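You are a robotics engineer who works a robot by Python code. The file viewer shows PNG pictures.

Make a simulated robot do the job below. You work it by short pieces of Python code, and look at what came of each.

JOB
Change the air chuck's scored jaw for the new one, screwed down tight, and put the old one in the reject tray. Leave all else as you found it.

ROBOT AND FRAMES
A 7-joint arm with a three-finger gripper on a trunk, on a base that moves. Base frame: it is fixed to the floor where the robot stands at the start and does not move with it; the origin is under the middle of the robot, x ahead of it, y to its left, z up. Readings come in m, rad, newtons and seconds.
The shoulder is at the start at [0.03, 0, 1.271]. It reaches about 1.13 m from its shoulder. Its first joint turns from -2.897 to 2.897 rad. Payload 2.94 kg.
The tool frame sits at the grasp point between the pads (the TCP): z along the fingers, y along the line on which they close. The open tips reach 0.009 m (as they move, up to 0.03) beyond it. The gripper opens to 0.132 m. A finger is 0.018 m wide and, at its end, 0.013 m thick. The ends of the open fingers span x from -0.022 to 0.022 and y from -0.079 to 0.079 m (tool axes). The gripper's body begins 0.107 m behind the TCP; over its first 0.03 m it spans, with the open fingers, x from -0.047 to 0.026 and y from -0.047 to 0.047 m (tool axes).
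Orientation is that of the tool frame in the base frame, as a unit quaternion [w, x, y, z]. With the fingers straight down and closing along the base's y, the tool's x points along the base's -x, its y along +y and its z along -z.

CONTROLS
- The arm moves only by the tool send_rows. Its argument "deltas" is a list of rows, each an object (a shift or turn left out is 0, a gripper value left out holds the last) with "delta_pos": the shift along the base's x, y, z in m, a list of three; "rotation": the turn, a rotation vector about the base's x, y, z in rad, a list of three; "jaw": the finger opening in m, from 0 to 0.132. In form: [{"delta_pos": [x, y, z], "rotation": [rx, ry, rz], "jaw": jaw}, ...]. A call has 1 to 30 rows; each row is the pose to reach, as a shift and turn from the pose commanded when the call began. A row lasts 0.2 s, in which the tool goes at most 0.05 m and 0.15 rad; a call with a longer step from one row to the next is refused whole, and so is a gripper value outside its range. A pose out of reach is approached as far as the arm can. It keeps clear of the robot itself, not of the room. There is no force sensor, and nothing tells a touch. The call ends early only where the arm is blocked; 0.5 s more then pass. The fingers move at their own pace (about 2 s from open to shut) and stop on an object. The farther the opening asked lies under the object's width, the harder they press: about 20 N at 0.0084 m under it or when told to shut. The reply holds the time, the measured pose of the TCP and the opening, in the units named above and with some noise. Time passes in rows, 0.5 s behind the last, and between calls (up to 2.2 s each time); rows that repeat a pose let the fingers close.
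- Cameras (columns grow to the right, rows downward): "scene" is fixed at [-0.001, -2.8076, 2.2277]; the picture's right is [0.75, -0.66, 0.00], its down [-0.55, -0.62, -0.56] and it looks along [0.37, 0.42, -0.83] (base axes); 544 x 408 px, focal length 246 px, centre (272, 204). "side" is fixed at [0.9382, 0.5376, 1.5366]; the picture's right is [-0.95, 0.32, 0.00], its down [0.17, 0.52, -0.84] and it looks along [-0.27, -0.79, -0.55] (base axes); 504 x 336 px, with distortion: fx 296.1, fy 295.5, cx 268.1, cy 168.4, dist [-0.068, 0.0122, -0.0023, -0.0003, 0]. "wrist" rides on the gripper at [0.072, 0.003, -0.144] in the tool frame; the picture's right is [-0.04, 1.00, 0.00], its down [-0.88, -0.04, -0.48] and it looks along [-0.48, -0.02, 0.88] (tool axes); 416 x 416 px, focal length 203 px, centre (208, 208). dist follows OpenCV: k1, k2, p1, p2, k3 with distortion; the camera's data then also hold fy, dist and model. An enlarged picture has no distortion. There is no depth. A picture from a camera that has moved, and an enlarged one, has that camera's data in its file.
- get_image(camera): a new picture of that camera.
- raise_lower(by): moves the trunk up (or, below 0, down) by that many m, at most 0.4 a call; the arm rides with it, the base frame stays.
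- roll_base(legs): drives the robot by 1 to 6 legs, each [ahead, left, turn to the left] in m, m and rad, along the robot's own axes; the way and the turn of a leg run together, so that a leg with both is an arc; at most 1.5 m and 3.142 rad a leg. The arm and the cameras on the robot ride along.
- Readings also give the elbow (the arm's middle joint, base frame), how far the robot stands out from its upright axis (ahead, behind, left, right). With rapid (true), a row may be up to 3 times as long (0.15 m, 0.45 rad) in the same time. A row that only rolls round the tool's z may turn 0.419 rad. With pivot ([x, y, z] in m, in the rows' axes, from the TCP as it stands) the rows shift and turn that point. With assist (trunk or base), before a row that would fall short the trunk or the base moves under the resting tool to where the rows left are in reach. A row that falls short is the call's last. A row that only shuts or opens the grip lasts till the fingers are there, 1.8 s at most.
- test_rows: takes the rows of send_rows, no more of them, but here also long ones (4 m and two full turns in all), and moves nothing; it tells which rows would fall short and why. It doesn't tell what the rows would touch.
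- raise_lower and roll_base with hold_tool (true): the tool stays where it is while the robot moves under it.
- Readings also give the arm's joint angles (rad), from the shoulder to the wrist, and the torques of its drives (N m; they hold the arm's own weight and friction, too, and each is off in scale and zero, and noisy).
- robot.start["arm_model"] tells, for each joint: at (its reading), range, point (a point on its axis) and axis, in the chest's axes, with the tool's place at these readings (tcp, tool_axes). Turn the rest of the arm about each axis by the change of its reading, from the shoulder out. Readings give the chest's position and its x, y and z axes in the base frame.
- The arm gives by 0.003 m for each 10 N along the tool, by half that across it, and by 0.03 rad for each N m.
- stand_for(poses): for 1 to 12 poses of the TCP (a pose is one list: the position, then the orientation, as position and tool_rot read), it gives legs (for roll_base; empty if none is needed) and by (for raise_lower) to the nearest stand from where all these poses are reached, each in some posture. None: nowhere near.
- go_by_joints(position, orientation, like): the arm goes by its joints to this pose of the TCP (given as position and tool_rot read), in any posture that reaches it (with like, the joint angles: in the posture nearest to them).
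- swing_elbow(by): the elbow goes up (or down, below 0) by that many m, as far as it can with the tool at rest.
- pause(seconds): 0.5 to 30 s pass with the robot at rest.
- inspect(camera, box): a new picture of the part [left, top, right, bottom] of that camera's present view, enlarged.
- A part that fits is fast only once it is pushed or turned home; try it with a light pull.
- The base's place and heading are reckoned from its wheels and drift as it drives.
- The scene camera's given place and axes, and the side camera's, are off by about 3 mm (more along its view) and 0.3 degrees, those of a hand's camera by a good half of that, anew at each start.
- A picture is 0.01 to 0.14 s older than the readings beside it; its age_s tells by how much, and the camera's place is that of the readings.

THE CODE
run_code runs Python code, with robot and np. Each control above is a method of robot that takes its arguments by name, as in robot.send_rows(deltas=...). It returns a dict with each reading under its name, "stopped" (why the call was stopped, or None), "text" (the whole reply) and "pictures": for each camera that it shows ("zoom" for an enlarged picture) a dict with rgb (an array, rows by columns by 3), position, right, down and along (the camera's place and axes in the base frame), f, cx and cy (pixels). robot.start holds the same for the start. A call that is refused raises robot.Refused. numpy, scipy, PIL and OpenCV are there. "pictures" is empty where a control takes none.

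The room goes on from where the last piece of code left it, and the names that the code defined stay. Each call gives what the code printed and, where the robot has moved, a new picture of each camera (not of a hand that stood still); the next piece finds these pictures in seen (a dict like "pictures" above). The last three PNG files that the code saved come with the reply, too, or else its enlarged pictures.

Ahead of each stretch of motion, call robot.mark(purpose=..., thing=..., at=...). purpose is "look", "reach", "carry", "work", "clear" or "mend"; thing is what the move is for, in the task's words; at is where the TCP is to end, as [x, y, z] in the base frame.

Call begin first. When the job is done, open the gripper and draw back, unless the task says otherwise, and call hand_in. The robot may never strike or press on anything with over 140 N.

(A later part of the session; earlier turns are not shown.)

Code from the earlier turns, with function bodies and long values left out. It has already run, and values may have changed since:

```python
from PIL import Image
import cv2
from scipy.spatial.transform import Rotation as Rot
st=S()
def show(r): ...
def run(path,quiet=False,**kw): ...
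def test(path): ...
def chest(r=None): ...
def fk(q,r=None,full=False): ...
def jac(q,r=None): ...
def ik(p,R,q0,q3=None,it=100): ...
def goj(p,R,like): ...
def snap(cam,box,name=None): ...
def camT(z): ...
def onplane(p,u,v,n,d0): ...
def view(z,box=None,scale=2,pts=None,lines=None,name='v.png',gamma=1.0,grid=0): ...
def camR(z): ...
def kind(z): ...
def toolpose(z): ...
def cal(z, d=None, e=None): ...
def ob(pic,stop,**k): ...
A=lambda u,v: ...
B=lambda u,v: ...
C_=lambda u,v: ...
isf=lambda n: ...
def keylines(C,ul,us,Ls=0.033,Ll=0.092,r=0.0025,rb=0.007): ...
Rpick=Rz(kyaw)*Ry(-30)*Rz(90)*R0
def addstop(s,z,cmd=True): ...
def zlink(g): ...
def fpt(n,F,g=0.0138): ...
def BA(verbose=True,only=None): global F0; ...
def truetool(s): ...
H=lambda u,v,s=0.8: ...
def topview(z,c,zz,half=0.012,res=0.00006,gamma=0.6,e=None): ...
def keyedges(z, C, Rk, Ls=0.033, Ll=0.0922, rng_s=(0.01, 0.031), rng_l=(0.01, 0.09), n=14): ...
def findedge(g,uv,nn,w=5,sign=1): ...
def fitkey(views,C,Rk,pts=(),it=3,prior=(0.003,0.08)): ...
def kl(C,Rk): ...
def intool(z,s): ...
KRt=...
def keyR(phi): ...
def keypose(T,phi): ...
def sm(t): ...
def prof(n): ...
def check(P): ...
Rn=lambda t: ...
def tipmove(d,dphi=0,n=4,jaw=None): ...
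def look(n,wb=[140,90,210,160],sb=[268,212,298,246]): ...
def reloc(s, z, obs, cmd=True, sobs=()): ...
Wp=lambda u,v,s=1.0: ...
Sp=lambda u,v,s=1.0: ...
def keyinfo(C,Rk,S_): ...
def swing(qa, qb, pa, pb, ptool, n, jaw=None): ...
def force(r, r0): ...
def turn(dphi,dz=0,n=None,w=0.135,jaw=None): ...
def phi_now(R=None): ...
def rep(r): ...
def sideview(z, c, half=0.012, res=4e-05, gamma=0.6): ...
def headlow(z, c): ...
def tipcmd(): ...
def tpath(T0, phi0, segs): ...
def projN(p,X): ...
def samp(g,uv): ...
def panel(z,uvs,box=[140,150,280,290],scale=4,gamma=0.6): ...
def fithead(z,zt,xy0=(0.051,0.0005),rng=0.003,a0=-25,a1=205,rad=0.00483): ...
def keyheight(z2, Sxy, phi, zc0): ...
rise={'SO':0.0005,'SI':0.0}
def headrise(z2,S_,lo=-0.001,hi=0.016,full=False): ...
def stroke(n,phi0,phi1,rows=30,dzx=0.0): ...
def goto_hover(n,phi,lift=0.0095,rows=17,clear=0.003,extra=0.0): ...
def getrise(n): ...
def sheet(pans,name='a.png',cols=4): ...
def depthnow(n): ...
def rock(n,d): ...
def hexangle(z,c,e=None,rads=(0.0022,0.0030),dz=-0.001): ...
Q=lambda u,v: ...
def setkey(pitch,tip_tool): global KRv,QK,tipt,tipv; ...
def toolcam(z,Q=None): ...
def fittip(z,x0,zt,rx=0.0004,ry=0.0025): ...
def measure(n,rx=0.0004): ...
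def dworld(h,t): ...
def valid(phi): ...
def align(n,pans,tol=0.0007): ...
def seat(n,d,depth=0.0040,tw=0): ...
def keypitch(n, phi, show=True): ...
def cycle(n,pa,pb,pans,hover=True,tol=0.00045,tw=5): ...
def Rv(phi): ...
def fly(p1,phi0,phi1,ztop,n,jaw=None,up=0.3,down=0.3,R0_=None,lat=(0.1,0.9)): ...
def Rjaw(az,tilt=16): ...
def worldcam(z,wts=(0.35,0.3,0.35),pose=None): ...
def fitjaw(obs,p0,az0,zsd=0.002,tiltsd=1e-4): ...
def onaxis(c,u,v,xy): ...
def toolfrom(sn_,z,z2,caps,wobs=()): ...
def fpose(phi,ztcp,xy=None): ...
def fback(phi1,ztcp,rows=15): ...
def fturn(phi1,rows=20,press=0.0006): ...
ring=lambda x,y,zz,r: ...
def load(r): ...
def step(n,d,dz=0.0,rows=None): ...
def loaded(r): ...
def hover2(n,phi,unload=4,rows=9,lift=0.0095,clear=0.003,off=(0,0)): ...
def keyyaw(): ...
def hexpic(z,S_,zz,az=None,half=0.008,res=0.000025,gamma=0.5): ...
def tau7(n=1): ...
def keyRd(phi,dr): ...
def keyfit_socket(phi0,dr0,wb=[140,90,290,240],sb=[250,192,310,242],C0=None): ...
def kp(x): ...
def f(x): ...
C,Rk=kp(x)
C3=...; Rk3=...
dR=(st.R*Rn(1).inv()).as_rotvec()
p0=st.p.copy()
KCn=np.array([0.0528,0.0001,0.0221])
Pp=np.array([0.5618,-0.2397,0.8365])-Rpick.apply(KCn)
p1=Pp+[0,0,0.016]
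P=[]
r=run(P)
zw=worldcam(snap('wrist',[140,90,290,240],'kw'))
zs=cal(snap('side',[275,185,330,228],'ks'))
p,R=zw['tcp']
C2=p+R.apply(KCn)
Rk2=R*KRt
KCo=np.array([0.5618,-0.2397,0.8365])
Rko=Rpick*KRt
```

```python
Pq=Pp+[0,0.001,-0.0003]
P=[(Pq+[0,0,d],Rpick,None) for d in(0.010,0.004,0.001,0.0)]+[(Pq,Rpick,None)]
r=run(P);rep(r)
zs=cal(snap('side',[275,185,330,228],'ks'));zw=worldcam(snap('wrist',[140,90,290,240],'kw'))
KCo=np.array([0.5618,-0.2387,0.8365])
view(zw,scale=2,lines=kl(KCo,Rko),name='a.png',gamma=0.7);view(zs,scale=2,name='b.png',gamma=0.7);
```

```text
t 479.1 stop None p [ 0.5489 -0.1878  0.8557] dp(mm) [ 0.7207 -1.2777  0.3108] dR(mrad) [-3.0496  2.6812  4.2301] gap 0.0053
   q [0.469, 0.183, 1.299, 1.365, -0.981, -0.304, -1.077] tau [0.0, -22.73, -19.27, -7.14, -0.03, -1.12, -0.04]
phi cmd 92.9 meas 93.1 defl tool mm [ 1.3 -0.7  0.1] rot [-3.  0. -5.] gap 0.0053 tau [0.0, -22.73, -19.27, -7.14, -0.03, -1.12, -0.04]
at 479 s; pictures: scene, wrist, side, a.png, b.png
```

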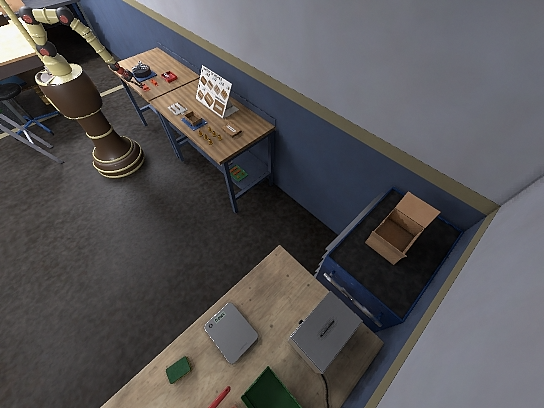

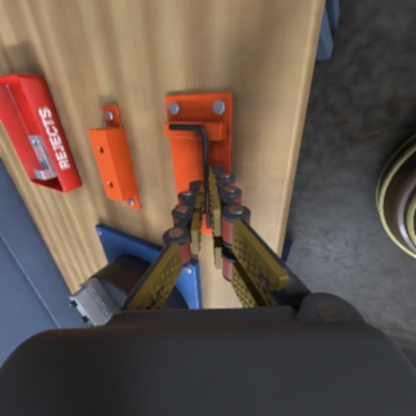

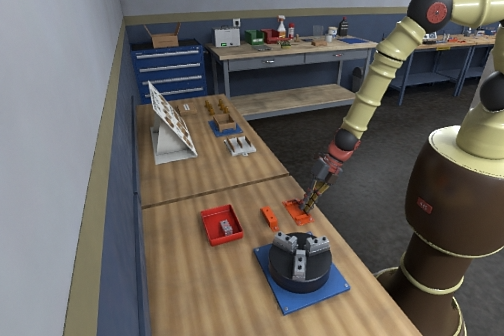

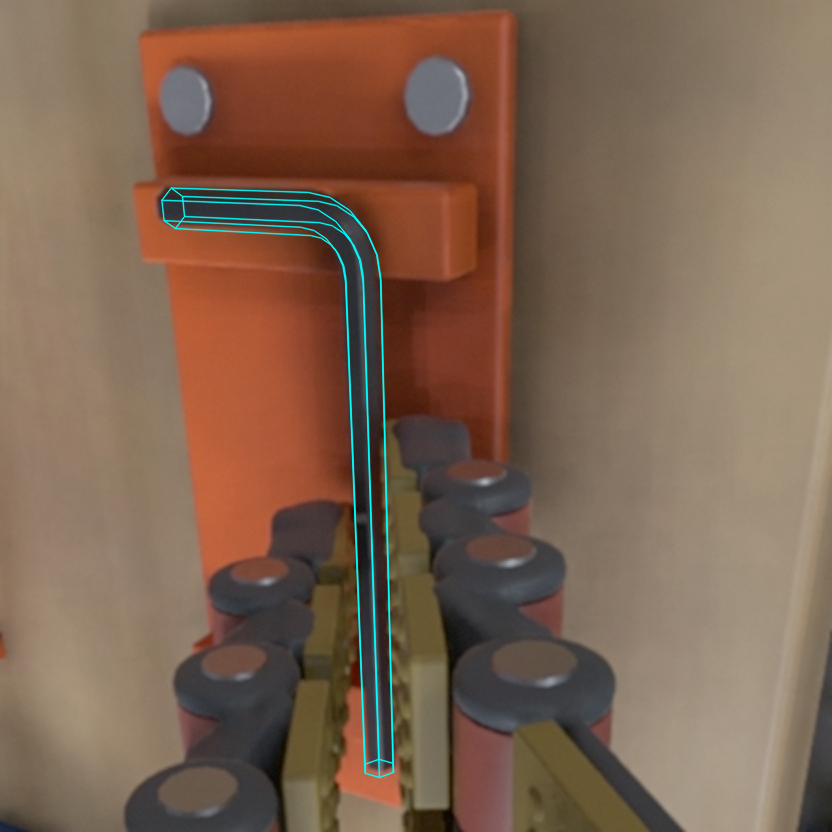

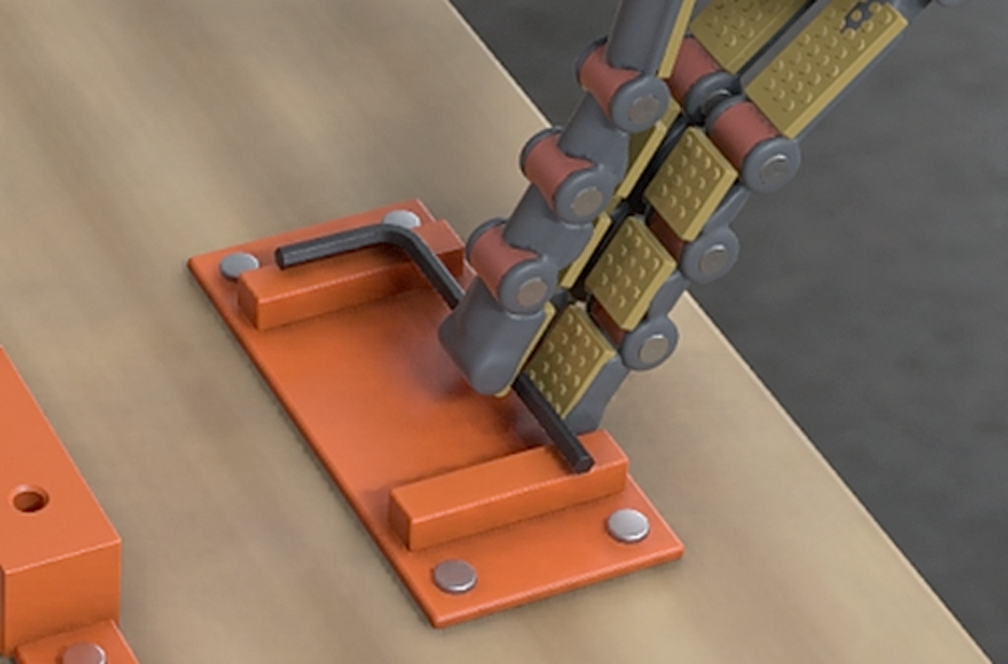

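```python
zt=Rpick.as_matrix()[:,2];p0=st.p.copy();pe=p0-0.13*zt+[0,0,0.02]
robot.mark(purpose='clear',thing='hex key',at=list(map(float,pe)))
P=[(p0,Rpick,0.0105)]+[(p0-d*zt,Rpick,0.0105) for d in(0.004,0.012,0.025)]
P+=[(p0-d*zt+[0,0,e],Rpick,0.06) for d,e in((0.045,0.002),(0.07,0.007),(0.095,0.013),(0.115,0.018),(0.126,0.0195),(0.13,0.02))]
r=run(P)
za=snap('side',[255,222,335,282],'f1');zb=snap('side',[195,190,320,245],'f2')
view(za,scale=2,name='a.png',gamma=0.7);view(zb,scale=2,name='b.png',gamma=0.8)
rise['SO']=0;rise['SI']=0;getrise('SO');getrise('SI')
```

```text
t 481.9 stop None p [ 0.4851 -0.1901  0.9886] dp(mm) [ 1.8374 -0.2892  0.6275] dR(mrad) [-1.5164 -0.013  -1.2504] gap 0.0602
   q [0.553, -0.052, 0.991, 1.857, -1.23, -0.304, -0.894] tau [-0.12, -17.81, -19.11, -7.76, 0.0, -1.08, -0.07]
 rise -0.12 (side 0.0 score 59)
 rise -0.04 (side 0.2 score 53)
at 482 s; pictures: scene, wrist, side, a.png, b.png
```

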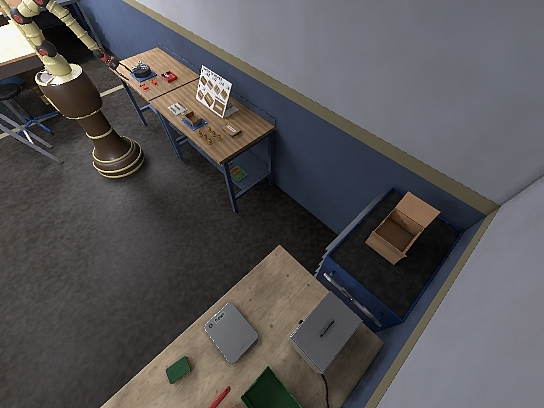

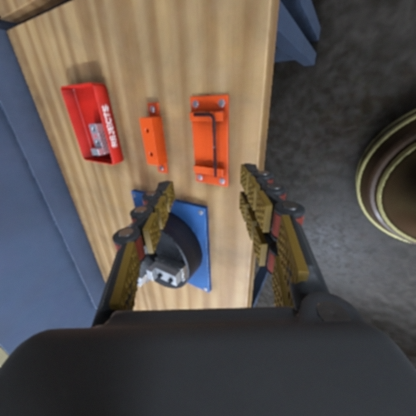

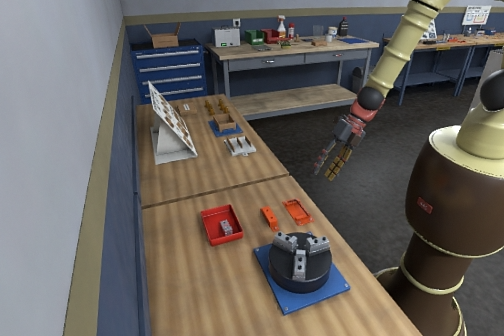

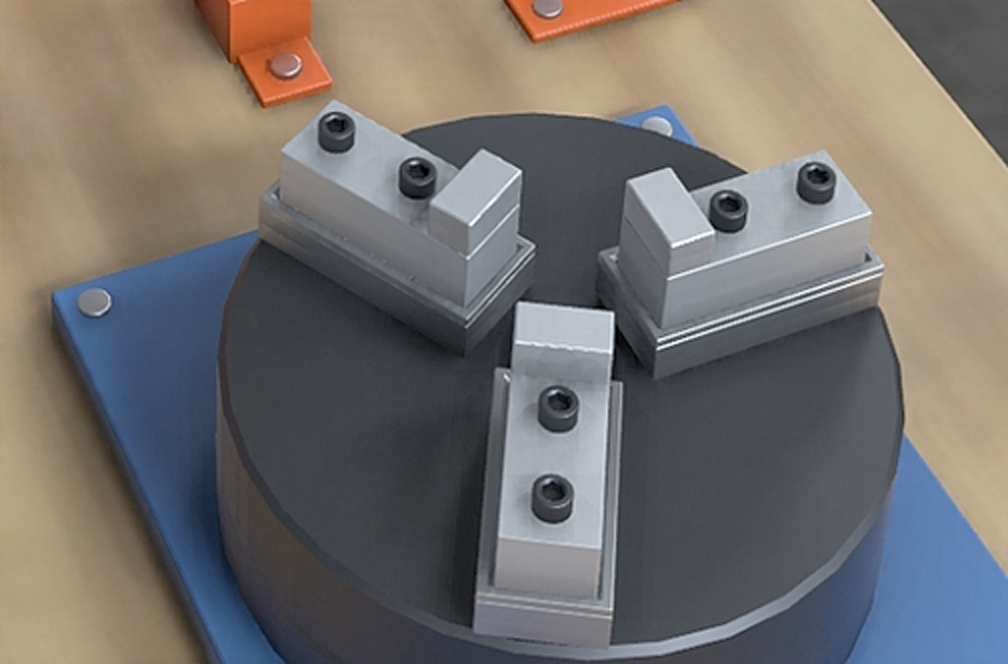

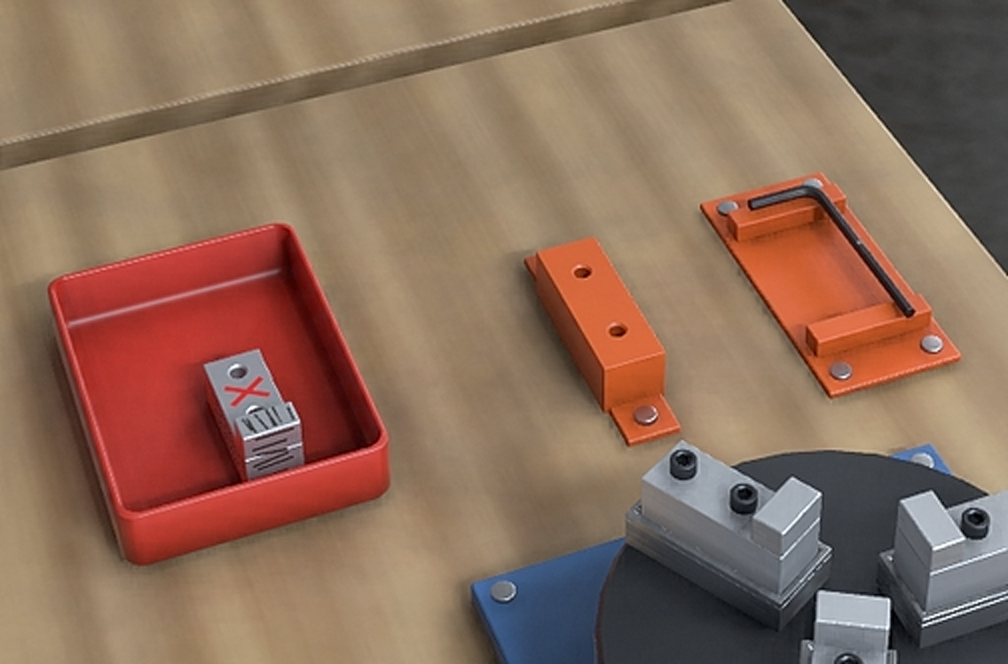

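```python
a=robot.start['pictures']['side']['rgb'];b=robot.get_image(camera='side')['pictures']['side']['rgb']
crop=lambda im:cv2.resize(im[70:336,130:380],None,fx=3,fy=3,interpolation=cv2.INTER_CUBIC)
Image.fromarray(np.hstack([crop(a),crop(b)])).save('a.png')
```

```text
at 482 s; pictures: a.png
```

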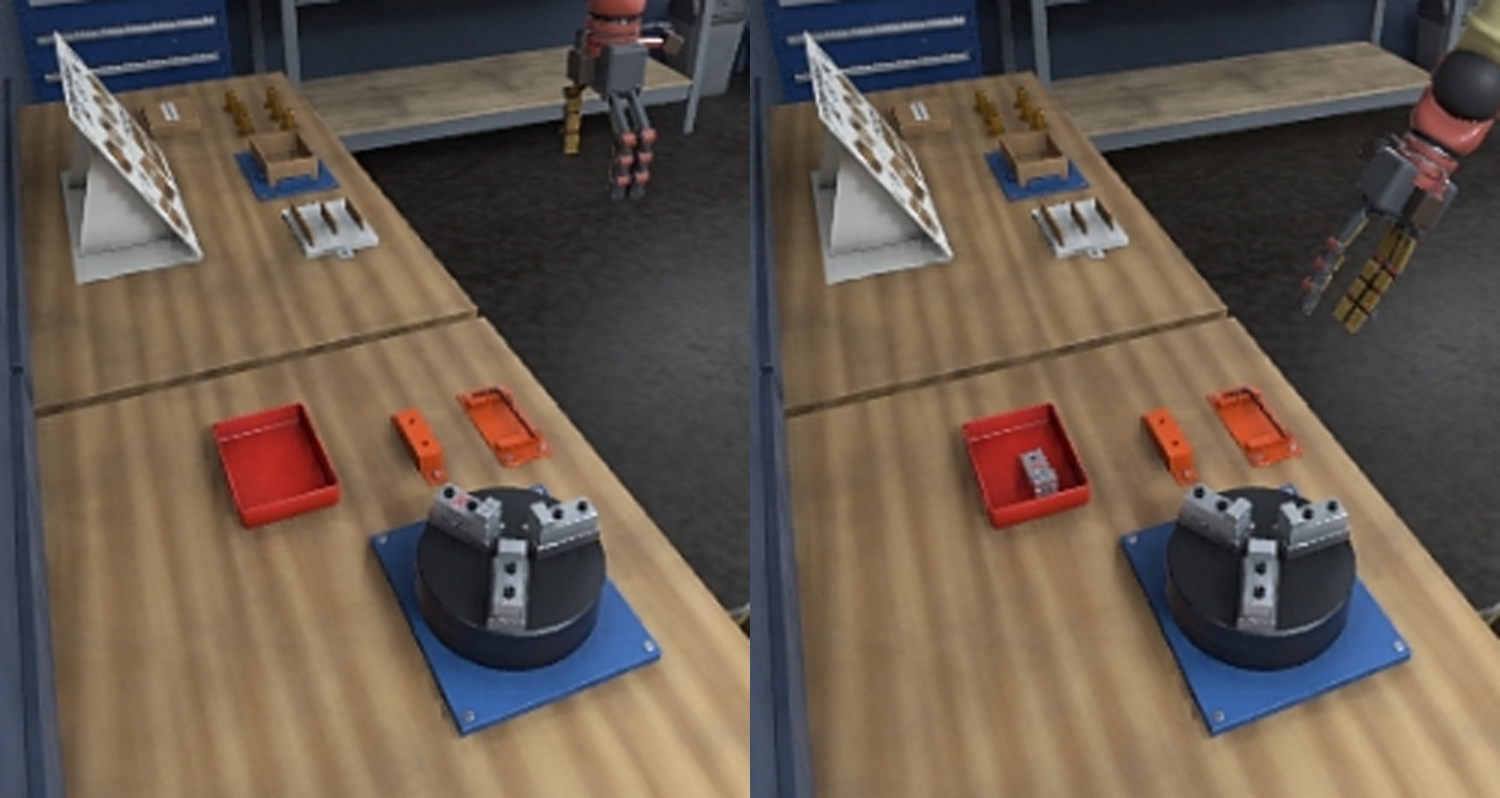

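Request:
hand_in()

```text
Handed in.
```

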